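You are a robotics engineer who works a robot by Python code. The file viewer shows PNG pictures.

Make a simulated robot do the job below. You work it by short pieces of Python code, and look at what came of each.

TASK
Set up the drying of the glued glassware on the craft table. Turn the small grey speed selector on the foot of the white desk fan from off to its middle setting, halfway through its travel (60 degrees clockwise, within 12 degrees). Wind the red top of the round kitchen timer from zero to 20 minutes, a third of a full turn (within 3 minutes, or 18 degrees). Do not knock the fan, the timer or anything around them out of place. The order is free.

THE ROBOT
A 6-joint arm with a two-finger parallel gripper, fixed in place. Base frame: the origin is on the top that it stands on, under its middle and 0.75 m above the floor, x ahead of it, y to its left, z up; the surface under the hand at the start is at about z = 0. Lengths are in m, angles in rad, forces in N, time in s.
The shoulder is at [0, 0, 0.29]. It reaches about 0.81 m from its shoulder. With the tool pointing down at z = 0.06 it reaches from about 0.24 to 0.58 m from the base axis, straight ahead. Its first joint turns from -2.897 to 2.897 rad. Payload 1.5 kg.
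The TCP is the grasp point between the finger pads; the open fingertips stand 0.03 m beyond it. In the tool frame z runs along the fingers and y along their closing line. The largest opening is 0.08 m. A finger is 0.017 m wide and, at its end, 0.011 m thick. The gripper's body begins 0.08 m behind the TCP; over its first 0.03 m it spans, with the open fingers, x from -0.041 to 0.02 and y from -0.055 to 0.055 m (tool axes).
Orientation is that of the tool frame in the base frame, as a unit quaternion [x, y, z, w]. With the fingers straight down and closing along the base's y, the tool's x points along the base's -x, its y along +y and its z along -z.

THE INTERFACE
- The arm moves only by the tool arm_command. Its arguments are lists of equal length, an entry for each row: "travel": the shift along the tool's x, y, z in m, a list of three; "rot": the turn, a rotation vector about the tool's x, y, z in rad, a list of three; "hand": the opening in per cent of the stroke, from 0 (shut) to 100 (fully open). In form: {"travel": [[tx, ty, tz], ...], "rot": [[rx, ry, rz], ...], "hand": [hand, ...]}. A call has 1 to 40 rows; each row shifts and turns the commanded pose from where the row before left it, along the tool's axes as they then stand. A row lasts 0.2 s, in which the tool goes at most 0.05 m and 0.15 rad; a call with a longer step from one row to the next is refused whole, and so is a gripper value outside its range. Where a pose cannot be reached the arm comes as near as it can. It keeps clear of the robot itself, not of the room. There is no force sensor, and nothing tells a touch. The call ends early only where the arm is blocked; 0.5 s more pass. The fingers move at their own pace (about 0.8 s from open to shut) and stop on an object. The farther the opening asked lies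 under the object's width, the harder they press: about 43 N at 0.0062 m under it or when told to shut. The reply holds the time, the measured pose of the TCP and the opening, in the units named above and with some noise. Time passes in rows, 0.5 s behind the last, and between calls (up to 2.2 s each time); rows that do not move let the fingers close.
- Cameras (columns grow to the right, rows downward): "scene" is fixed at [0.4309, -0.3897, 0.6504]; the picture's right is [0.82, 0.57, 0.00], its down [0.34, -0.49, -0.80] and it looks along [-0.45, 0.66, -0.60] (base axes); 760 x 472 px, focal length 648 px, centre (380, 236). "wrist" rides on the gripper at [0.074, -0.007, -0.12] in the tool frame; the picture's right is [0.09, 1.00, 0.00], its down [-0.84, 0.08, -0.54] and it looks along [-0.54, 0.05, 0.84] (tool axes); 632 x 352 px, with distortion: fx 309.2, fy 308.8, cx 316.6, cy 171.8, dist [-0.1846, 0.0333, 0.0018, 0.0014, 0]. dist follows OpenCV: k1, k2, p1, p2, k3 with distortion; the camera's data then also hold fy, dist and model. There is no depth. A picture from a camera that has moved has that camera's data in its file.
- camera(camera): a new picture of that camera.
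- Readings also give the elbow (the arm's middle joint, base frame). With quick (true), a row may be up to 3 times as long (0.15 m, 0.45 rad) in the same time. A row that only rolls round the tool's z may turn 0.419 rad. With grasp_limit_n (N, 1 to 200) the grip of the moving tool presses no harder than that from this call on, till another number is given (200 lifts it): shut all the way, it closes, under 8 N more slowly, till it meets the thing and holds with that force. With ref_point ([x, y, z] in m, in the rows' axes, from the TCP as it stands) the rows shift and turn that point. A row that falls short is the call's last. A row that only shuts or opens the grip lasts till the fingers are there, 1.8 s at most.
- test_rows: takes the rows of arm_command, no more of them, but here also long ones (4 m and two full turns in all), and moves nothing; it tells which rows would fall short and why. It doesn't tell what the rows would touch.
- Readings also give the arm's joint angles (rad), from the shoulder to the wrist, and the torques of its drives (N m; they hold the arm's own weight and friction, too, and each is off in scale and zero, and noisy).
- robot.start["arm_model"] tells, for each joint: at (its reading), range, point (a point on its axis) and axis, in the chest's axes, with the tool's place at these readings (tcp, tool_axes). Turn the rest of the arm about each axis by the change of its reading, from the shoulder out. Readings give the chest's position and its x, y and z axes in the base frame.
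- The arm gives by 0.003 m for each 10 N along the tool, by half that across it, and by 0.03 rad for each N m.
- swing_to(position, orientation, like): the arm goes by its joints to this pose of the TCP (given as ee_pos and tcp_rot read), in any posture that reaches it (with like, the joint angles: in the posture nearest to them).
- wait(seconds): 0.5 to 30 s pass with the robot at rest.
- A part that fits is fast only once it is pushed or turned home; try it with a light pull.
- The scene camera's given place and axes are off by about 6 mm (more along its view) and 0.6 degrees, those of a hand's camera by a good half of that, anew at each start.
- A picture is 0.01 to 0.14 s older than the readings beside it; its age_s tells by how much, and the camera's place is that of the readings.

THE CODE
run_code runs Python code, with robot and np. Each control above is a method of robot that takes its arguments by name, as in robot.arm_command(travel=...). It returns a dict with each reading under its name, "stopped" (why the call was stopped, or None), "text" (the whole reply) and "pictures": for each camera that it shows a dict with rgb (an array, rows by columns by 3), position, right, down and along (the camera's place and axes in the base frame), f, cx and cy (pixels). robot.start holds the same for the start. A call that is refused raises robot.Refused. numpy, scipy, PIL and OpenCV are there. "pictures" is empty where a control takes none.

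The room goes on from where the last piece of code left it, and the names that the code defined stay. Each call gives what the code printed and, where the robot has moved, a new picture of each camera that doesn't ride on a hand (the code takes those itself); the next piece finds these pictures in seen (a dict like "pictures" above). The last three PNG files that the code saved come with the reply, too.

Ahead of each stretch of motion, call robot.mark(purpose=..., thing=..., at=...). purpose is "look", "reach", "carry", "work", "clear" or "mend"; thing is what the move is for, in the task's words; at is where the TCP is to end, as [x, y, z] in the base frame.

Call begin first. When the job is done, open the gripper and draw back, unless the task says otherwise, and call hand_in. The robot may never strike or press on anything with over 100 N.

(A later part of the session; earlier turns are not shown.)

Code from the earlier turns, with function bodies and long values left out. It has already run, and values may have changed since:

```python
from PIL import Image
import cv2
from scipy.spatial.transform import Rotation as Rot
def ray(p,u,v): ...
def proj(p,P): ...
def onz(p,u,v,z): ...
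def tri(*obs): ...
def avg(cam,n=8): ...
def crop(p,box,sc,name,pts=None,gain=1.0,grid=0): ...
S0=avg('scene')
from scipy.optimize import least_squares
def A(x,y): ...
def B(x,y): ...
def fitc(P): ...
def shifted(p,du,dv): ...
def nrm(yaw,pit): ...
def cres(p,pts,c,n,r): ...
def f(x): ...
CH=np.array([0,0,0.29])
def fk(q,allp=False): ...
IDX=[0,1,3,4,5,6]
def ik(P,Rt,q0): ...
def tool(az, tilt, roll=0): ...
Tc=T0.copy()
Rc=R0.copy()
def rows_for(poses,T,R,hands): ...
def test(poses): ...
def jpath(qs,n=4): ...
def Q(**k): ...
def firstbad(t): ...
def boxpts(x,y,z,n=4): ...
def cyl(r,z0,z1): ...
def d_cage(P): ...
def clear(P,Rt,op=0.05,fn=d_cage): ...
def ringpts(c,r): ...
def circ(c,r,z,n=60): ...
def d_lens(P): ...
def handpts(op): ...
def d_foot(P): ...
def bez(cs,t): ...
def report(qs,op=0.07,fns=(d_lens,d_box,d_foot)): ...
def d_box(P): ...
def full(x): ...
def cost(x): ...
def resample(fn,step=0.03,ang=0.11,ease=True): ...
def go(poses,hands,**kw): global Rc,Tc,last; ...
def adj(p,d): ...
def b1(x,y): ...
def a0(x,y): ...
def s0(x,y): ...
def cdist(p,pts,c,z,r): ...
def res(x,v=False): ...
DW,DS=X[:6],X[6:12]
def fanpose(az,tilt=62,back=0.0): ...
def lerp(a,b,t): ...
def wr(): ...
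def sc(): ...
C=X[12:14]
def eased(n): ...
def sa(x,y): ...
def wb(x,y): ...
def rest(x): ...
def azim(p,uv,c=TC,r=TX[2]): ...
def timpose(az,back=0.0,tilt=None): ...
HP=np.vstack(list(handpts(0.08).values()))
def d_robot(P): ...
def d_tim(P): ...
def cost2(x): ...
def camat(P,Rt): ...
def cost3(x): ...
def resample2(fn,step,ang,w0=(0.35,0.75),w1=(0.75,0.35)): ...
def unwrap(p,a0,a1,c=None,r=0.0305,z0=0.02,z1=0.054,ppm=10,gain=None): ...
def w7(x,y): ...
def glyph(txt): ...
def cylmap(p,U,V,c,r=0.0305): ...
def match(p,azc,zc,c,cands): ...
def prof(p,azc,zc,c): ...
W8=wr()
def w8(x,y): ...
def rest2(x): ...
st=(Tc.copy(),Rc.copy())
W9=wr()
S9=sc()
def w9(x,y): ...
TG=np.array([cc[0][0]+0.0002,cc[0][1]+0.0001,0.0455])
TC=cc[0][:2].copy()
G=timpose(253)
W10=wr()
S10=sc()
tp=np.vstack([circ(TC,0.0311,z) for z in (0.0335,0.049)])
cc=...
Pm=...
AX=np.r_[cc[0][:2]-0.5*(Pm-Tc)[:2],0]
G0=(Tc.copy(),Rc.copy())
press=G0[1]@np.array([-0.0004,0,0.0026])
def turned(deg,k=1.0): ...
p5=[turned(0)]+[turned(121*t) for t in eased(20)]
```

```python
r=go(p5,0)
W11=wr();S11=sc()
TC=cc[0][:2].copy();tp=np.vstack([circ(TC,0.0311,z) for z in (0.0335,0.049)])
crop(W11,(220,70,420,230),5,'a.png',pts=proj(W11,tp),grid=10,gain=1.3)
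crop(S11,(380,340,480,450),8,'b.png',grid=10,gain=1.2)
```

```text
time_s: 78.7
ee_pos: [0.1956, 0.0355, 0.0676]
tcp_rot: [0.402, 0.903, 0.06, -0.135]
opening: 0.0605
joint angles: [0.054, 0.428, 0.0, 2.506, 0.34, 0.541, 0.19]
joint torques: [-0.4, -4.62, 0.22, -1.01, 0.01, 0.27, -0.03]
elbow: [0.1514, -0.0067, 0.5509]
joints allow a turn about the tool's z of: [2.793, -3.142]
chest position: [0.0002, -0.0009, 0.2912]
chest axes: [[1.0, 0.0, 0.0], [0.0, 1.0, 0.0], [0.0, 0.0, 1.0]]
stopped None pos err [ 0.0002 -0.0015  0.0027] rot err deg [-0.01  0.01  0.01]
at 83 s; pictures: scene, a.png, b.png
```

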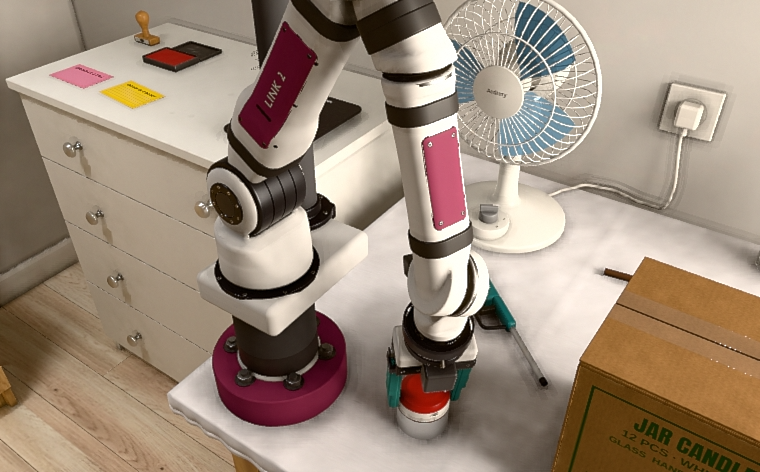

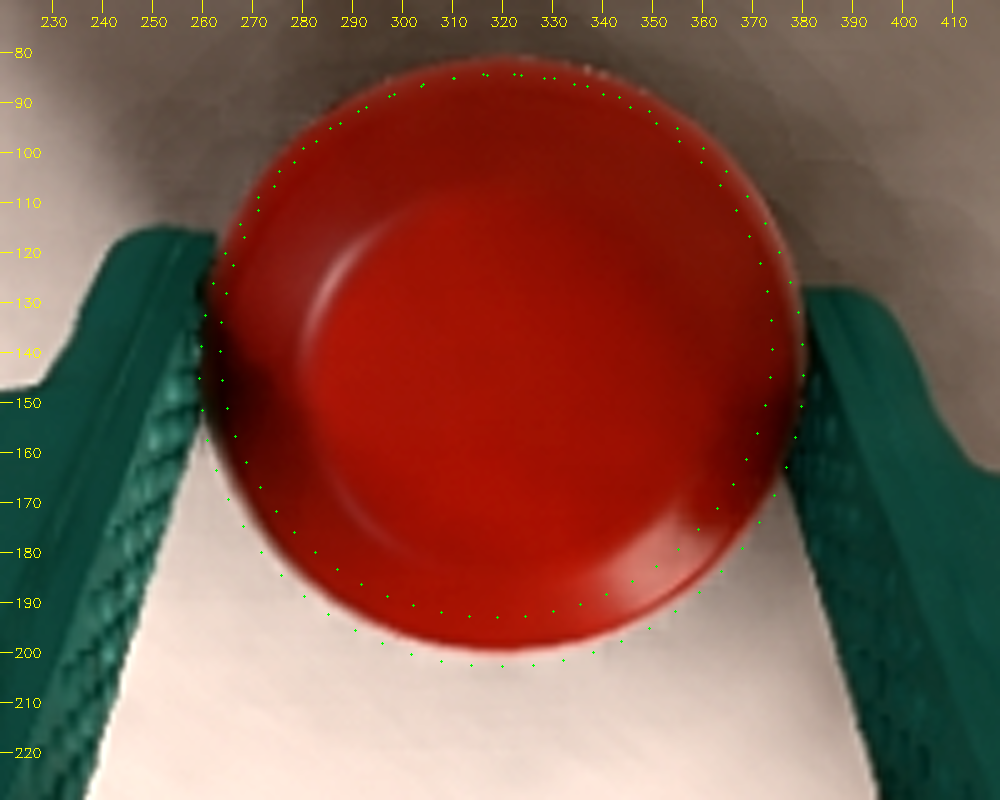

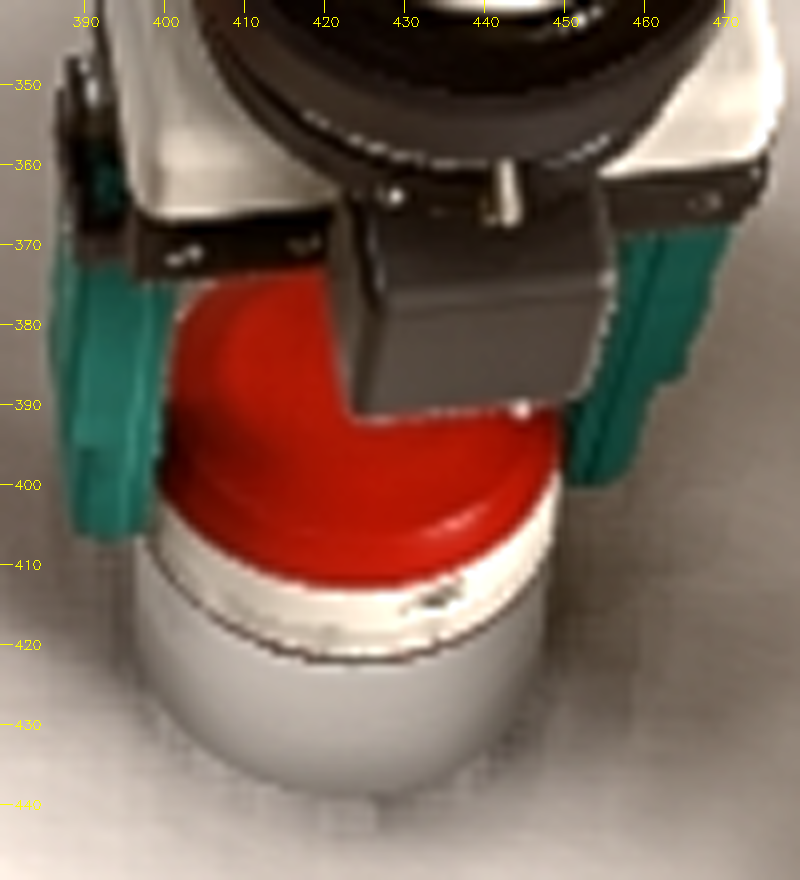

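```python
qn=np.array(last['joint angles'])
img=W8['rgb'].astype(int)
mask=np.zeros((352,632),np.uint8)
cv2.fillPoly(mask,[np.array([(225,112),(249,112),(249,143),(197,274),(437,288),(386,155),(393,127),(415,127),(447,165),(505,273),(527,300),(530,352),(115,352),(92,315),(110,270),(135,245),(195,145)])],1)
free=cv2.distanceTransform(np.pad(1-mask,1),cv2.DIST_L2,5)[1:-1,1:-1]
def pp(a,z): return np.array([TC[0]+.031*np.cos(np.radians(a)),TC[1]+.031*np.sin(np.radians(a)),z])
res_=[]
for az in (170,185,200,215,230):
  for tilt in (0,8,16):
    for x in (0.17,0.19,0.21,0.23):
      for y in (-0.06,-0.08,-0.10,-0.12,-0.14):
        for z in (0.08,0.10):
            P=np.array([x,y,z]);Rt=tool(az,tilt);c_=camat(P,Rt)
            uv=proj(c_,[pp(a,zz) for a in (185,206,230,266) for zz in (0.02,0.05)])
            if (uv<3).any() or (uv[:,0]>628).any() or (uv[:,1]>348).any(): continue
            if min(free[int(v),int(u)] for u,v in uv)<6: continue
            H=HP@Rt.T+P
            if d_robot(H).min()<0.04 or d_tim(H).min()<0.035: continue
            w=P-Rt[:,2]*0.225-CH
            if np.linalg.norm(w)<0.232: continue
            a,b,c2=proj(c_,[pp(206,0.03),pp(216,0.03),pp(206,0.035)]);d1,d2=b-a,c2-a
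            res_.append((round(abs(d1[0]*d2[1]-d1[1]*d2[0]),1),az,tilt,x,y,z,a.round().tolist()))
for az in (170,185,200,215,230): print(sorted([q for q in res_ if q[1]==az],reverse=True)[:3])
Image.fromarray(np.vstack([unwrap(S11,220,380,c=TC+[0,0.002],z0=0.02),unwrap(S10,220,380,c=TC+[0,0.002],z0=0.02)])).save('a.png')
```

```text
[(np.float64(36.9), 170, 0, 0.19, -0.14, 0.08, [579.0, 75.0]), (np.float64(35.4), 170, 0, 0.21, -0.12, 0.08, [561.0, 42.0]), (np.float64(35.2), 170, 0, 0.21, -0.1, 0.08, [533.0, 41.0])]
[(np.float64(31.3), 185, 0, 0.21, -0.1, 0.08, [532.0, 96.0]), (np.float64(30.9), 185, 0, 0.19, -0.14, 0.08, [562.0, 136.0]), (np.float64(30.4), 185, 0, 0.21, -0.12, 0.08, [555.0, 103.0])]
[(np.float64(26.7), 200, 0, 0.21, -0.1, 0.08, [517.0, 144.0]), (np.float64(25.9), 200, 0, 0.19, -0.14, 0.08, [533.0, 187.0]), (np.float64(25.5), 200, 0, 0.21, -0.12, 0.08, [535.0, 156.0])]
[(np.float64(19.4), 215, 0, 0.23, -0.08, 0.08, [502.0, 152.0]), (np.float64(19.1), 215, 0, 0.23, -0.1, 0.08, [515.0, 168.0]), (np.float64(18.4), 215, 0, 0.23, -0.12, 0.08, [526.0, 183.0])]
[]
at 83 s; pictures: a.png
```

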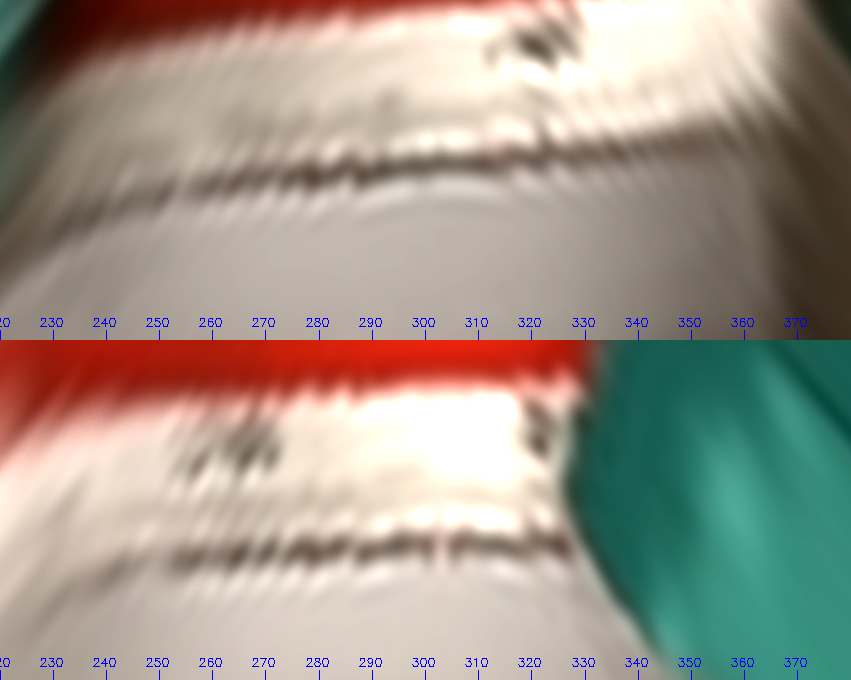

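```python
E0=turned(121,0.3)
VP=(np.array([0.21,-0.115,0.095]),tool(172,0))
up=E0[0]-E0[1][:,2]*0.075
def outp(t):
    P=bez([E0[0],E0[0]-E0[1][:,2]*0.05,up+np.array([0,0.0,0.02]),np.array([0.215,-0.07,0.125]),VP[0]],t)
    s=np.clip((t-0.25)/0.75,0,1);s=s*s*(3-2*s)
    return P,lerp(E0,VP,s)[1]
p6=resample2(outp,0.024,0.12)
def d_tim2(P): return np.maximum(np.hypot(P[:,0]-TC[0],P[:,1]-TC[1])-.031,P[:,2]-.061)
q=qn
for P,Rt in p6:
    H=HP@Rt.T+P;q,e=ik(P,Rt,q);print(P.round(3),q[IDX].round(2),round(e,4),[round(float(f(H).min()),3) for f in(d_tim2,d_robot,d_box)])
print(test([E0]+p6))
```

```text
[0.197 0.035 0.074] [0.06 0.4  2.5  0.3  0.58 0.21] 0.0 [0.008, 0.059, 0.07]
[0.2   0.031 0.09 ] [0.07 0.34 2.48 0.22 0.66 0.24] 0.0 [0.008, 0.072, 0.067]
[0.204 0.023 0.11 ] [0.11 0.28 2.46 0.13 0.76 0.25] 0.0 [0.018, 0.08, 0.063]
[0.207 0.007 0.125] [0.14 0.22 2.44 0.04 0.83 0.2 ] 0.0 [0.033, 0.073, 0.063]
[ 0.209 -0.007  0.129] [ 0.17  0.19  2.44 -0.02  0.82  0.12] 0.0 [0.038, 0.064, 0.067]
[ 0.21  -0.022  0.13 ] [ 0.2   0.18  2.45 -0.07  0.79  0.04] 0.0 [0.039, 0.058, 0.074]
[ 0.211 -0.037  0.128] [ 0.23  0.17  2.46 -0.1   0.74 -0.05] 0.0 [0.037, 0.055, 0.081]
[ 0.212 -0.054  0.124] [ 0.28  0.17  2.48 -0.12  0.67 -0.14] 0.0 [0.033, 0.058, 0.091]
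[ 0.212 -0.074  0.117] [ 0.34  0.18  2.5  -0.13  0.59 -0.26] 0.0 [0.035, 0.059, 0.104]
[ 0.211 -0.094  0.107] [ 0.42  0.22  2.51 -0.12  0.5  -0.37] 0.0 [0.049, 0.061, 0.119]
[ 0.211 -0.108  0.099] [ 0.48  0.26  2.5  -0.11  0.45 -0.44] 0.0 [0.062, 0.059, 0.129]
[ 0.21  -0.115  0.095] [ 0.5   0.28  2.5  -0.11  0.43 -0.47] 0.0 [0.069, 0.06, 0.134]
every row is in reach
at 85 s; pictures: scene
```

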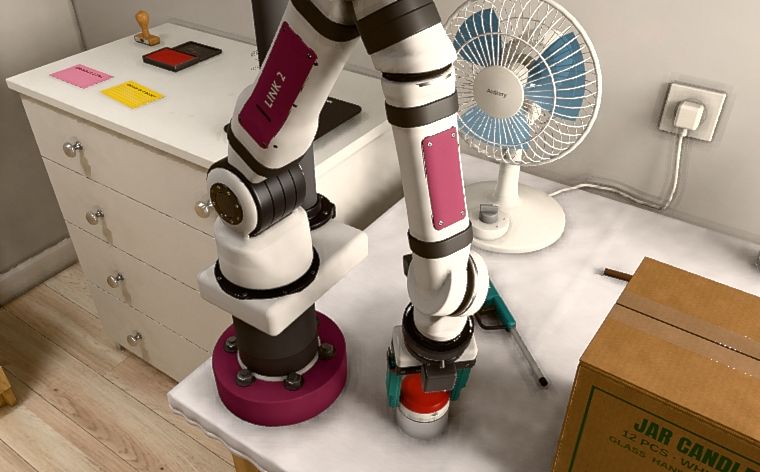

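```python
robot.mark(purpose='clear',thing='red top of the kitchen timer',at=VP[0].round(3).tolist())
r=go([E0,E0]+p6,[0]+[100]*(1+len(p6)))
W12=adj(avg('wrist',10),DW);S12=sc()
crop(W12,(0,0,632,352),2,'a.png')
c=proj(W12,[*TC,0.035])[0].astype(int)
crop(W12,(c[0]-60,max(c[1]-60,0),min(c[0]+60,632),c[1]+60),8,'b.png',grid=10,gain=1.3)
crop(S12,(380,340,480,450),8,'c.png',grid=10,gain=1.1)
```

```text
time_s: 88.9
ee_pos: [0.2086, -0.1167, 0.0964]
tcp_rot: [0.069, 0.998, 0.002, 0.002]
opening: 0.0795
joint angles: [0.513, 0.271, 0.0, 2.501, -0.098, 0.428, -0.492]
joint torques: [-0.77, -4.71, 0.21, -3.27, -0.04, -0.11, -0.08]
elbow: [0.0952, -0.0536, 0.5701]
joints allow a turn about the tool's z of: [3.491, -2.443]
chest position: [0.0002, -0.0009, 0.2912]
chest axes: [[1.0, 0.0, 0.0], [0.0, 1.0, 0.0], [0.0, 0.0, 1.0]]
stopped None pos err [-0.0014 -0.0017  0.0014] rot err deg [ 0.21 -0.24  0.09]
at 94 s; pictures: scene, a.png, b.png, c.png
```

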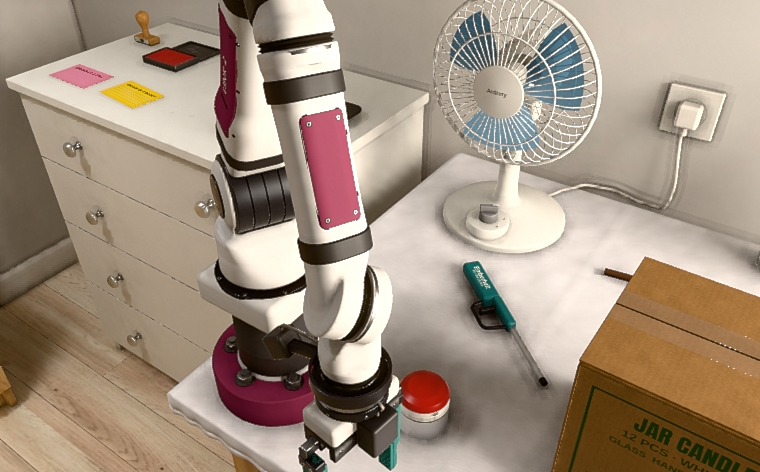

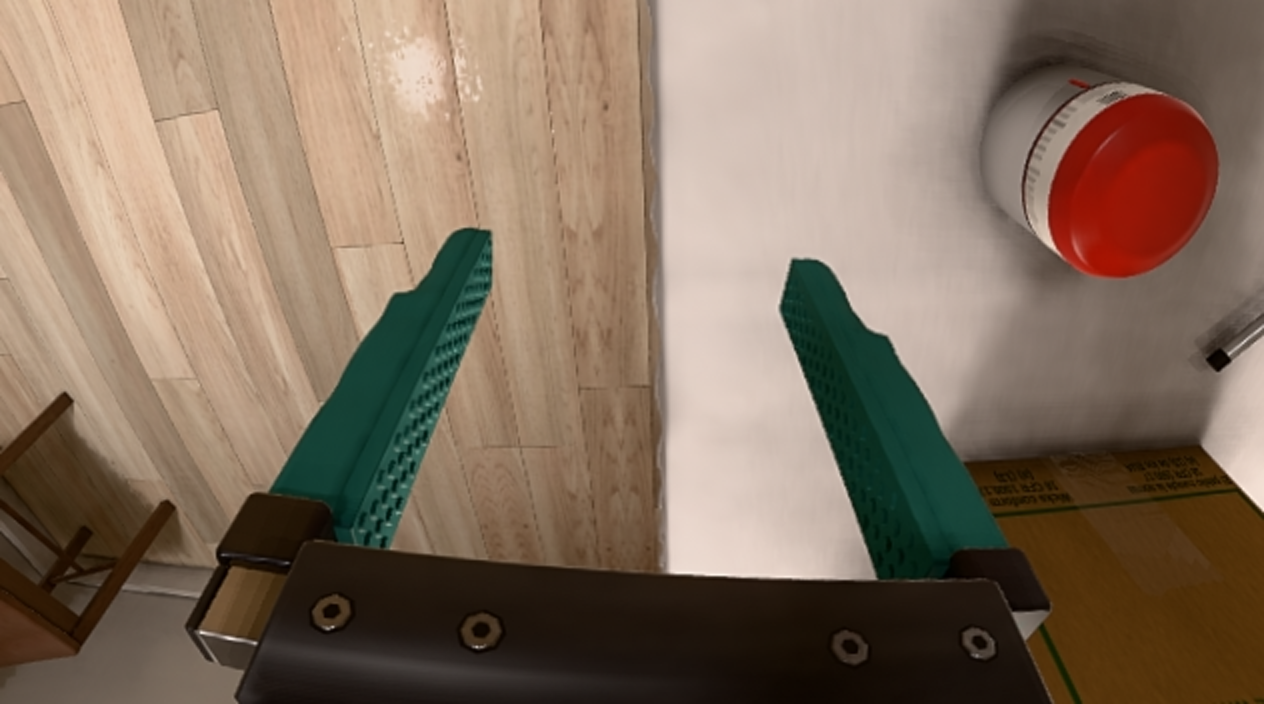

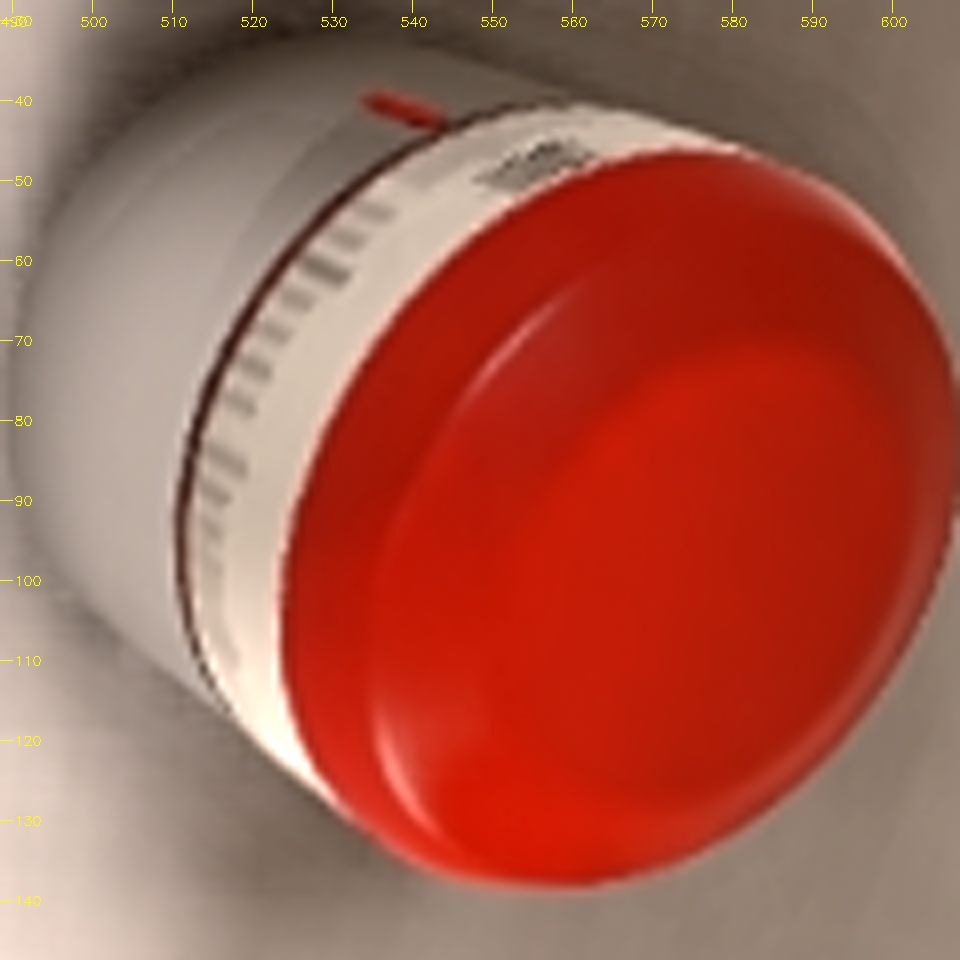

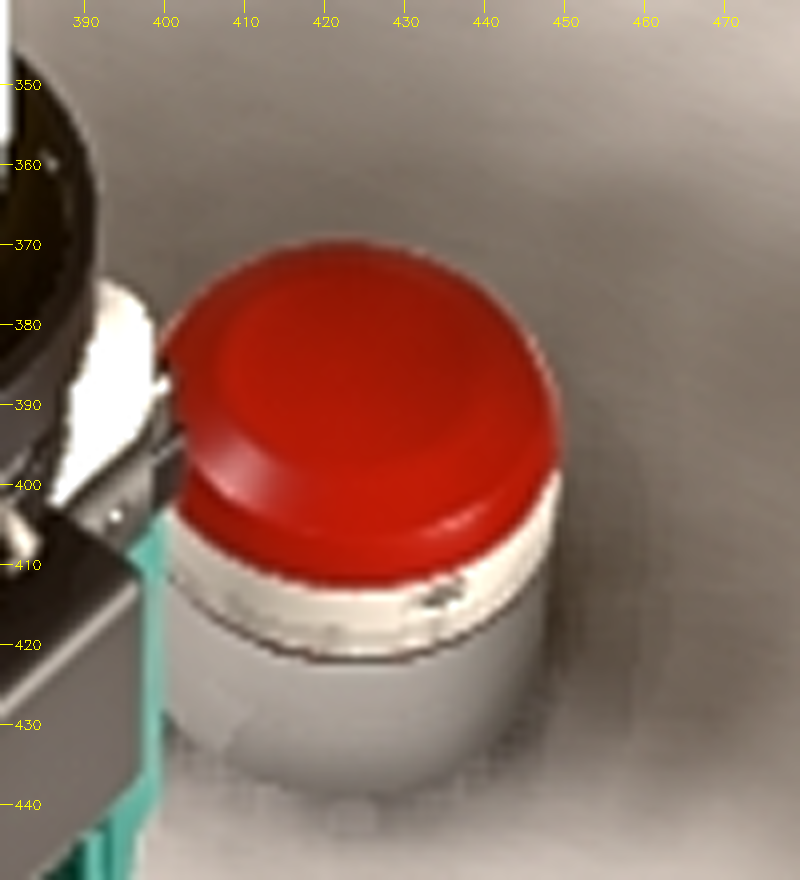

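```python
def wc(x,y): return (c[0]-60+x/8-.5,max(c[1]-60,0)+y/8-.5)
f1=fitc([onz(W12,*wc(*q),0.0335) for q in[(520,108),(440,132),(350,190),(260,300),(195,440),(180,540),(200,650)]])
f2=fitc([onz(W12,*wc(*q),0.049) for q in[(690,148),(560,178),(450,260),(350,380),(290,530),(285,660),(320,780)]])
print(f1,f2)
def ff(x): return cdist(W12,[wc(*q) for q in[(520,108),(440,132),(350,190),(260,300),(195,440),(180,540),(200,650)]],x,0.0335,0.031)+cdist(W12,[wc(*q) for q in[(690,148),(560,178),(450,260),(350,380),(290,530),(285,660),(320,780)]],x,0.049,0.031)
TN=least_squares(ff,TC).x;print('timer centre',TN)
print('pointer',azim(W12,wc(405,110),TN,0.0315),'numeral',azim(W12,wc(537,166),TN,0.031),'25 tick',azim(W12,wc(325,272),TN,0.031),'scene numeral',azim(S12,(434,414.3),np.array([0.1913,0.0445]),0.031))
Image.fromarray(unwrap(W12,170,330,c=TN,r=0.031,z0=0.015)).save('a.png')
a=S0['rgb'];b=S12['rgb']
Image.fromarray(np.vstack([np.hstack([a[150:420,430:760],b[150:420,430:760]])])).resize((1320,540),Image.LANCZOS).save('b.png')
e=np.array([np.cos(np.radians(30)),np.sin(np.radians(30))])
crop(S12,(460,190,520,245),14,'c.png',pts=proj(S12,[[*(C+s*e),0.0613] for s in np.linspace(-.0143,.0143,9)]))
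```

```text
(array([0.1914, 0.0425, 0.031 ]), np.float64(0.0003)) (array([0.1914, 0.0423, 0.031 ]), np.float64(0.0003))
timer centre [0.19139999 0.04242243]
pointer (206.5, 0.0282) numeral (207.0, 0.0454) 25 tick (237.3, 0.0387) scene numeral (322.1, 0.0473)
at 94 s; pictures: a.png, b.png, c.png
```

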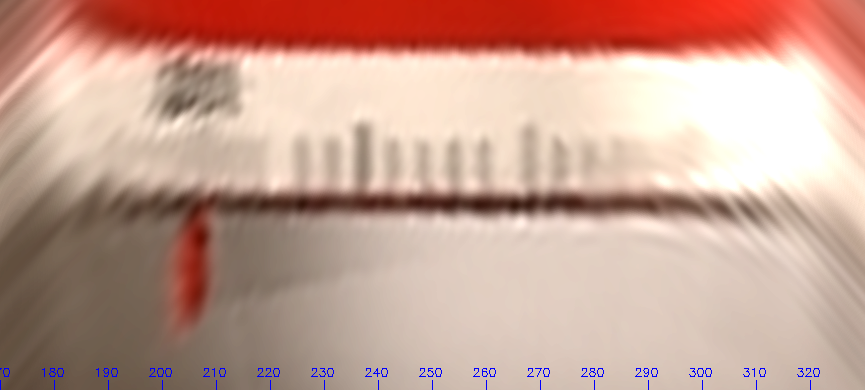

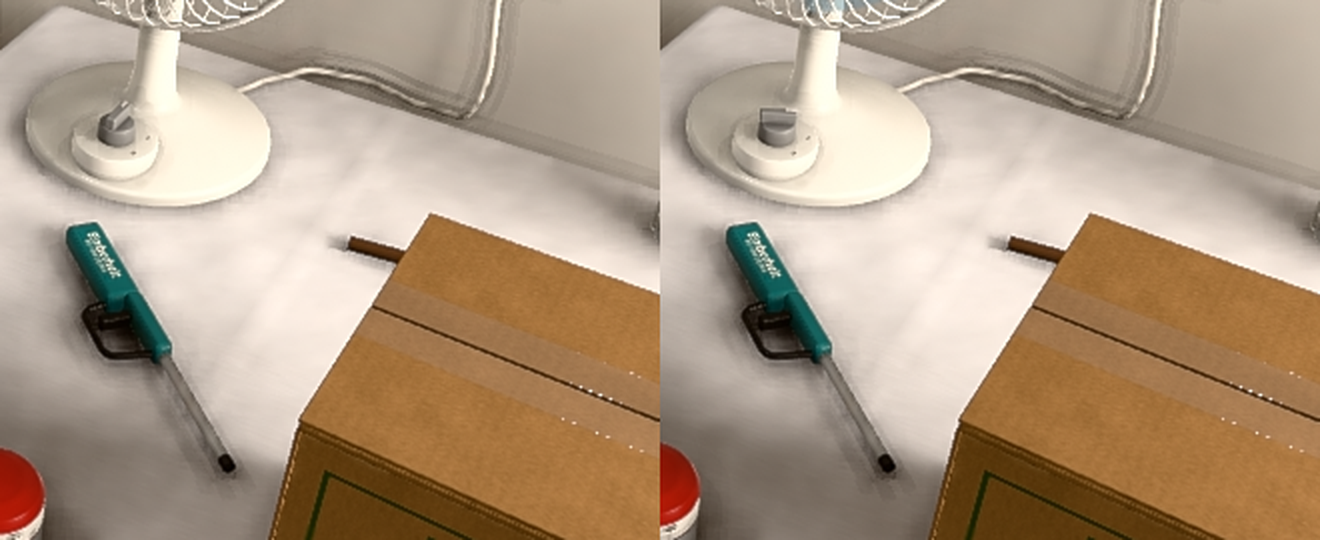

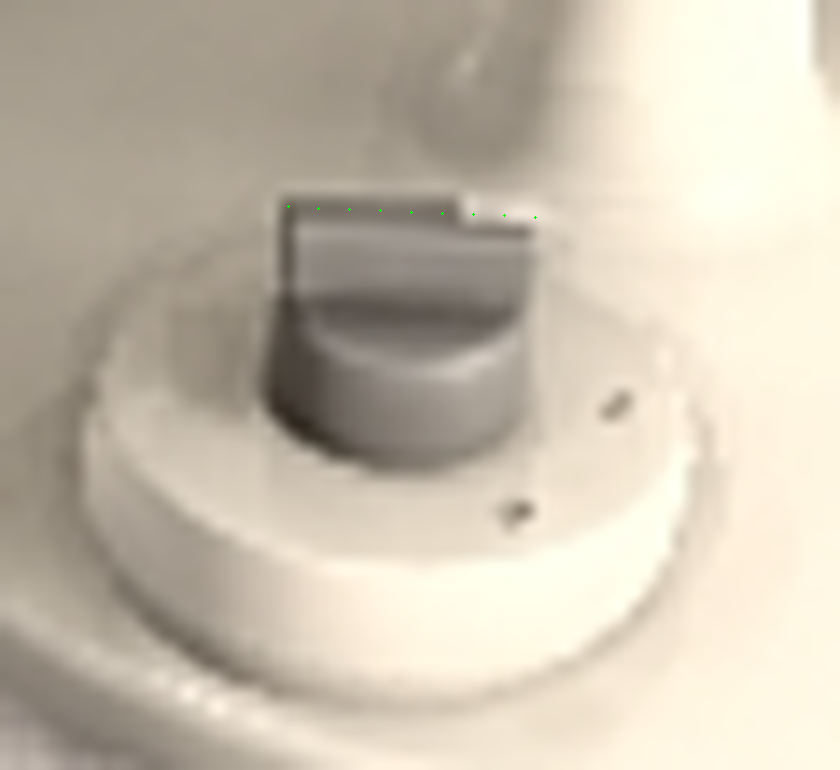

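Request:
hand_in()

```text
Handed in.
```

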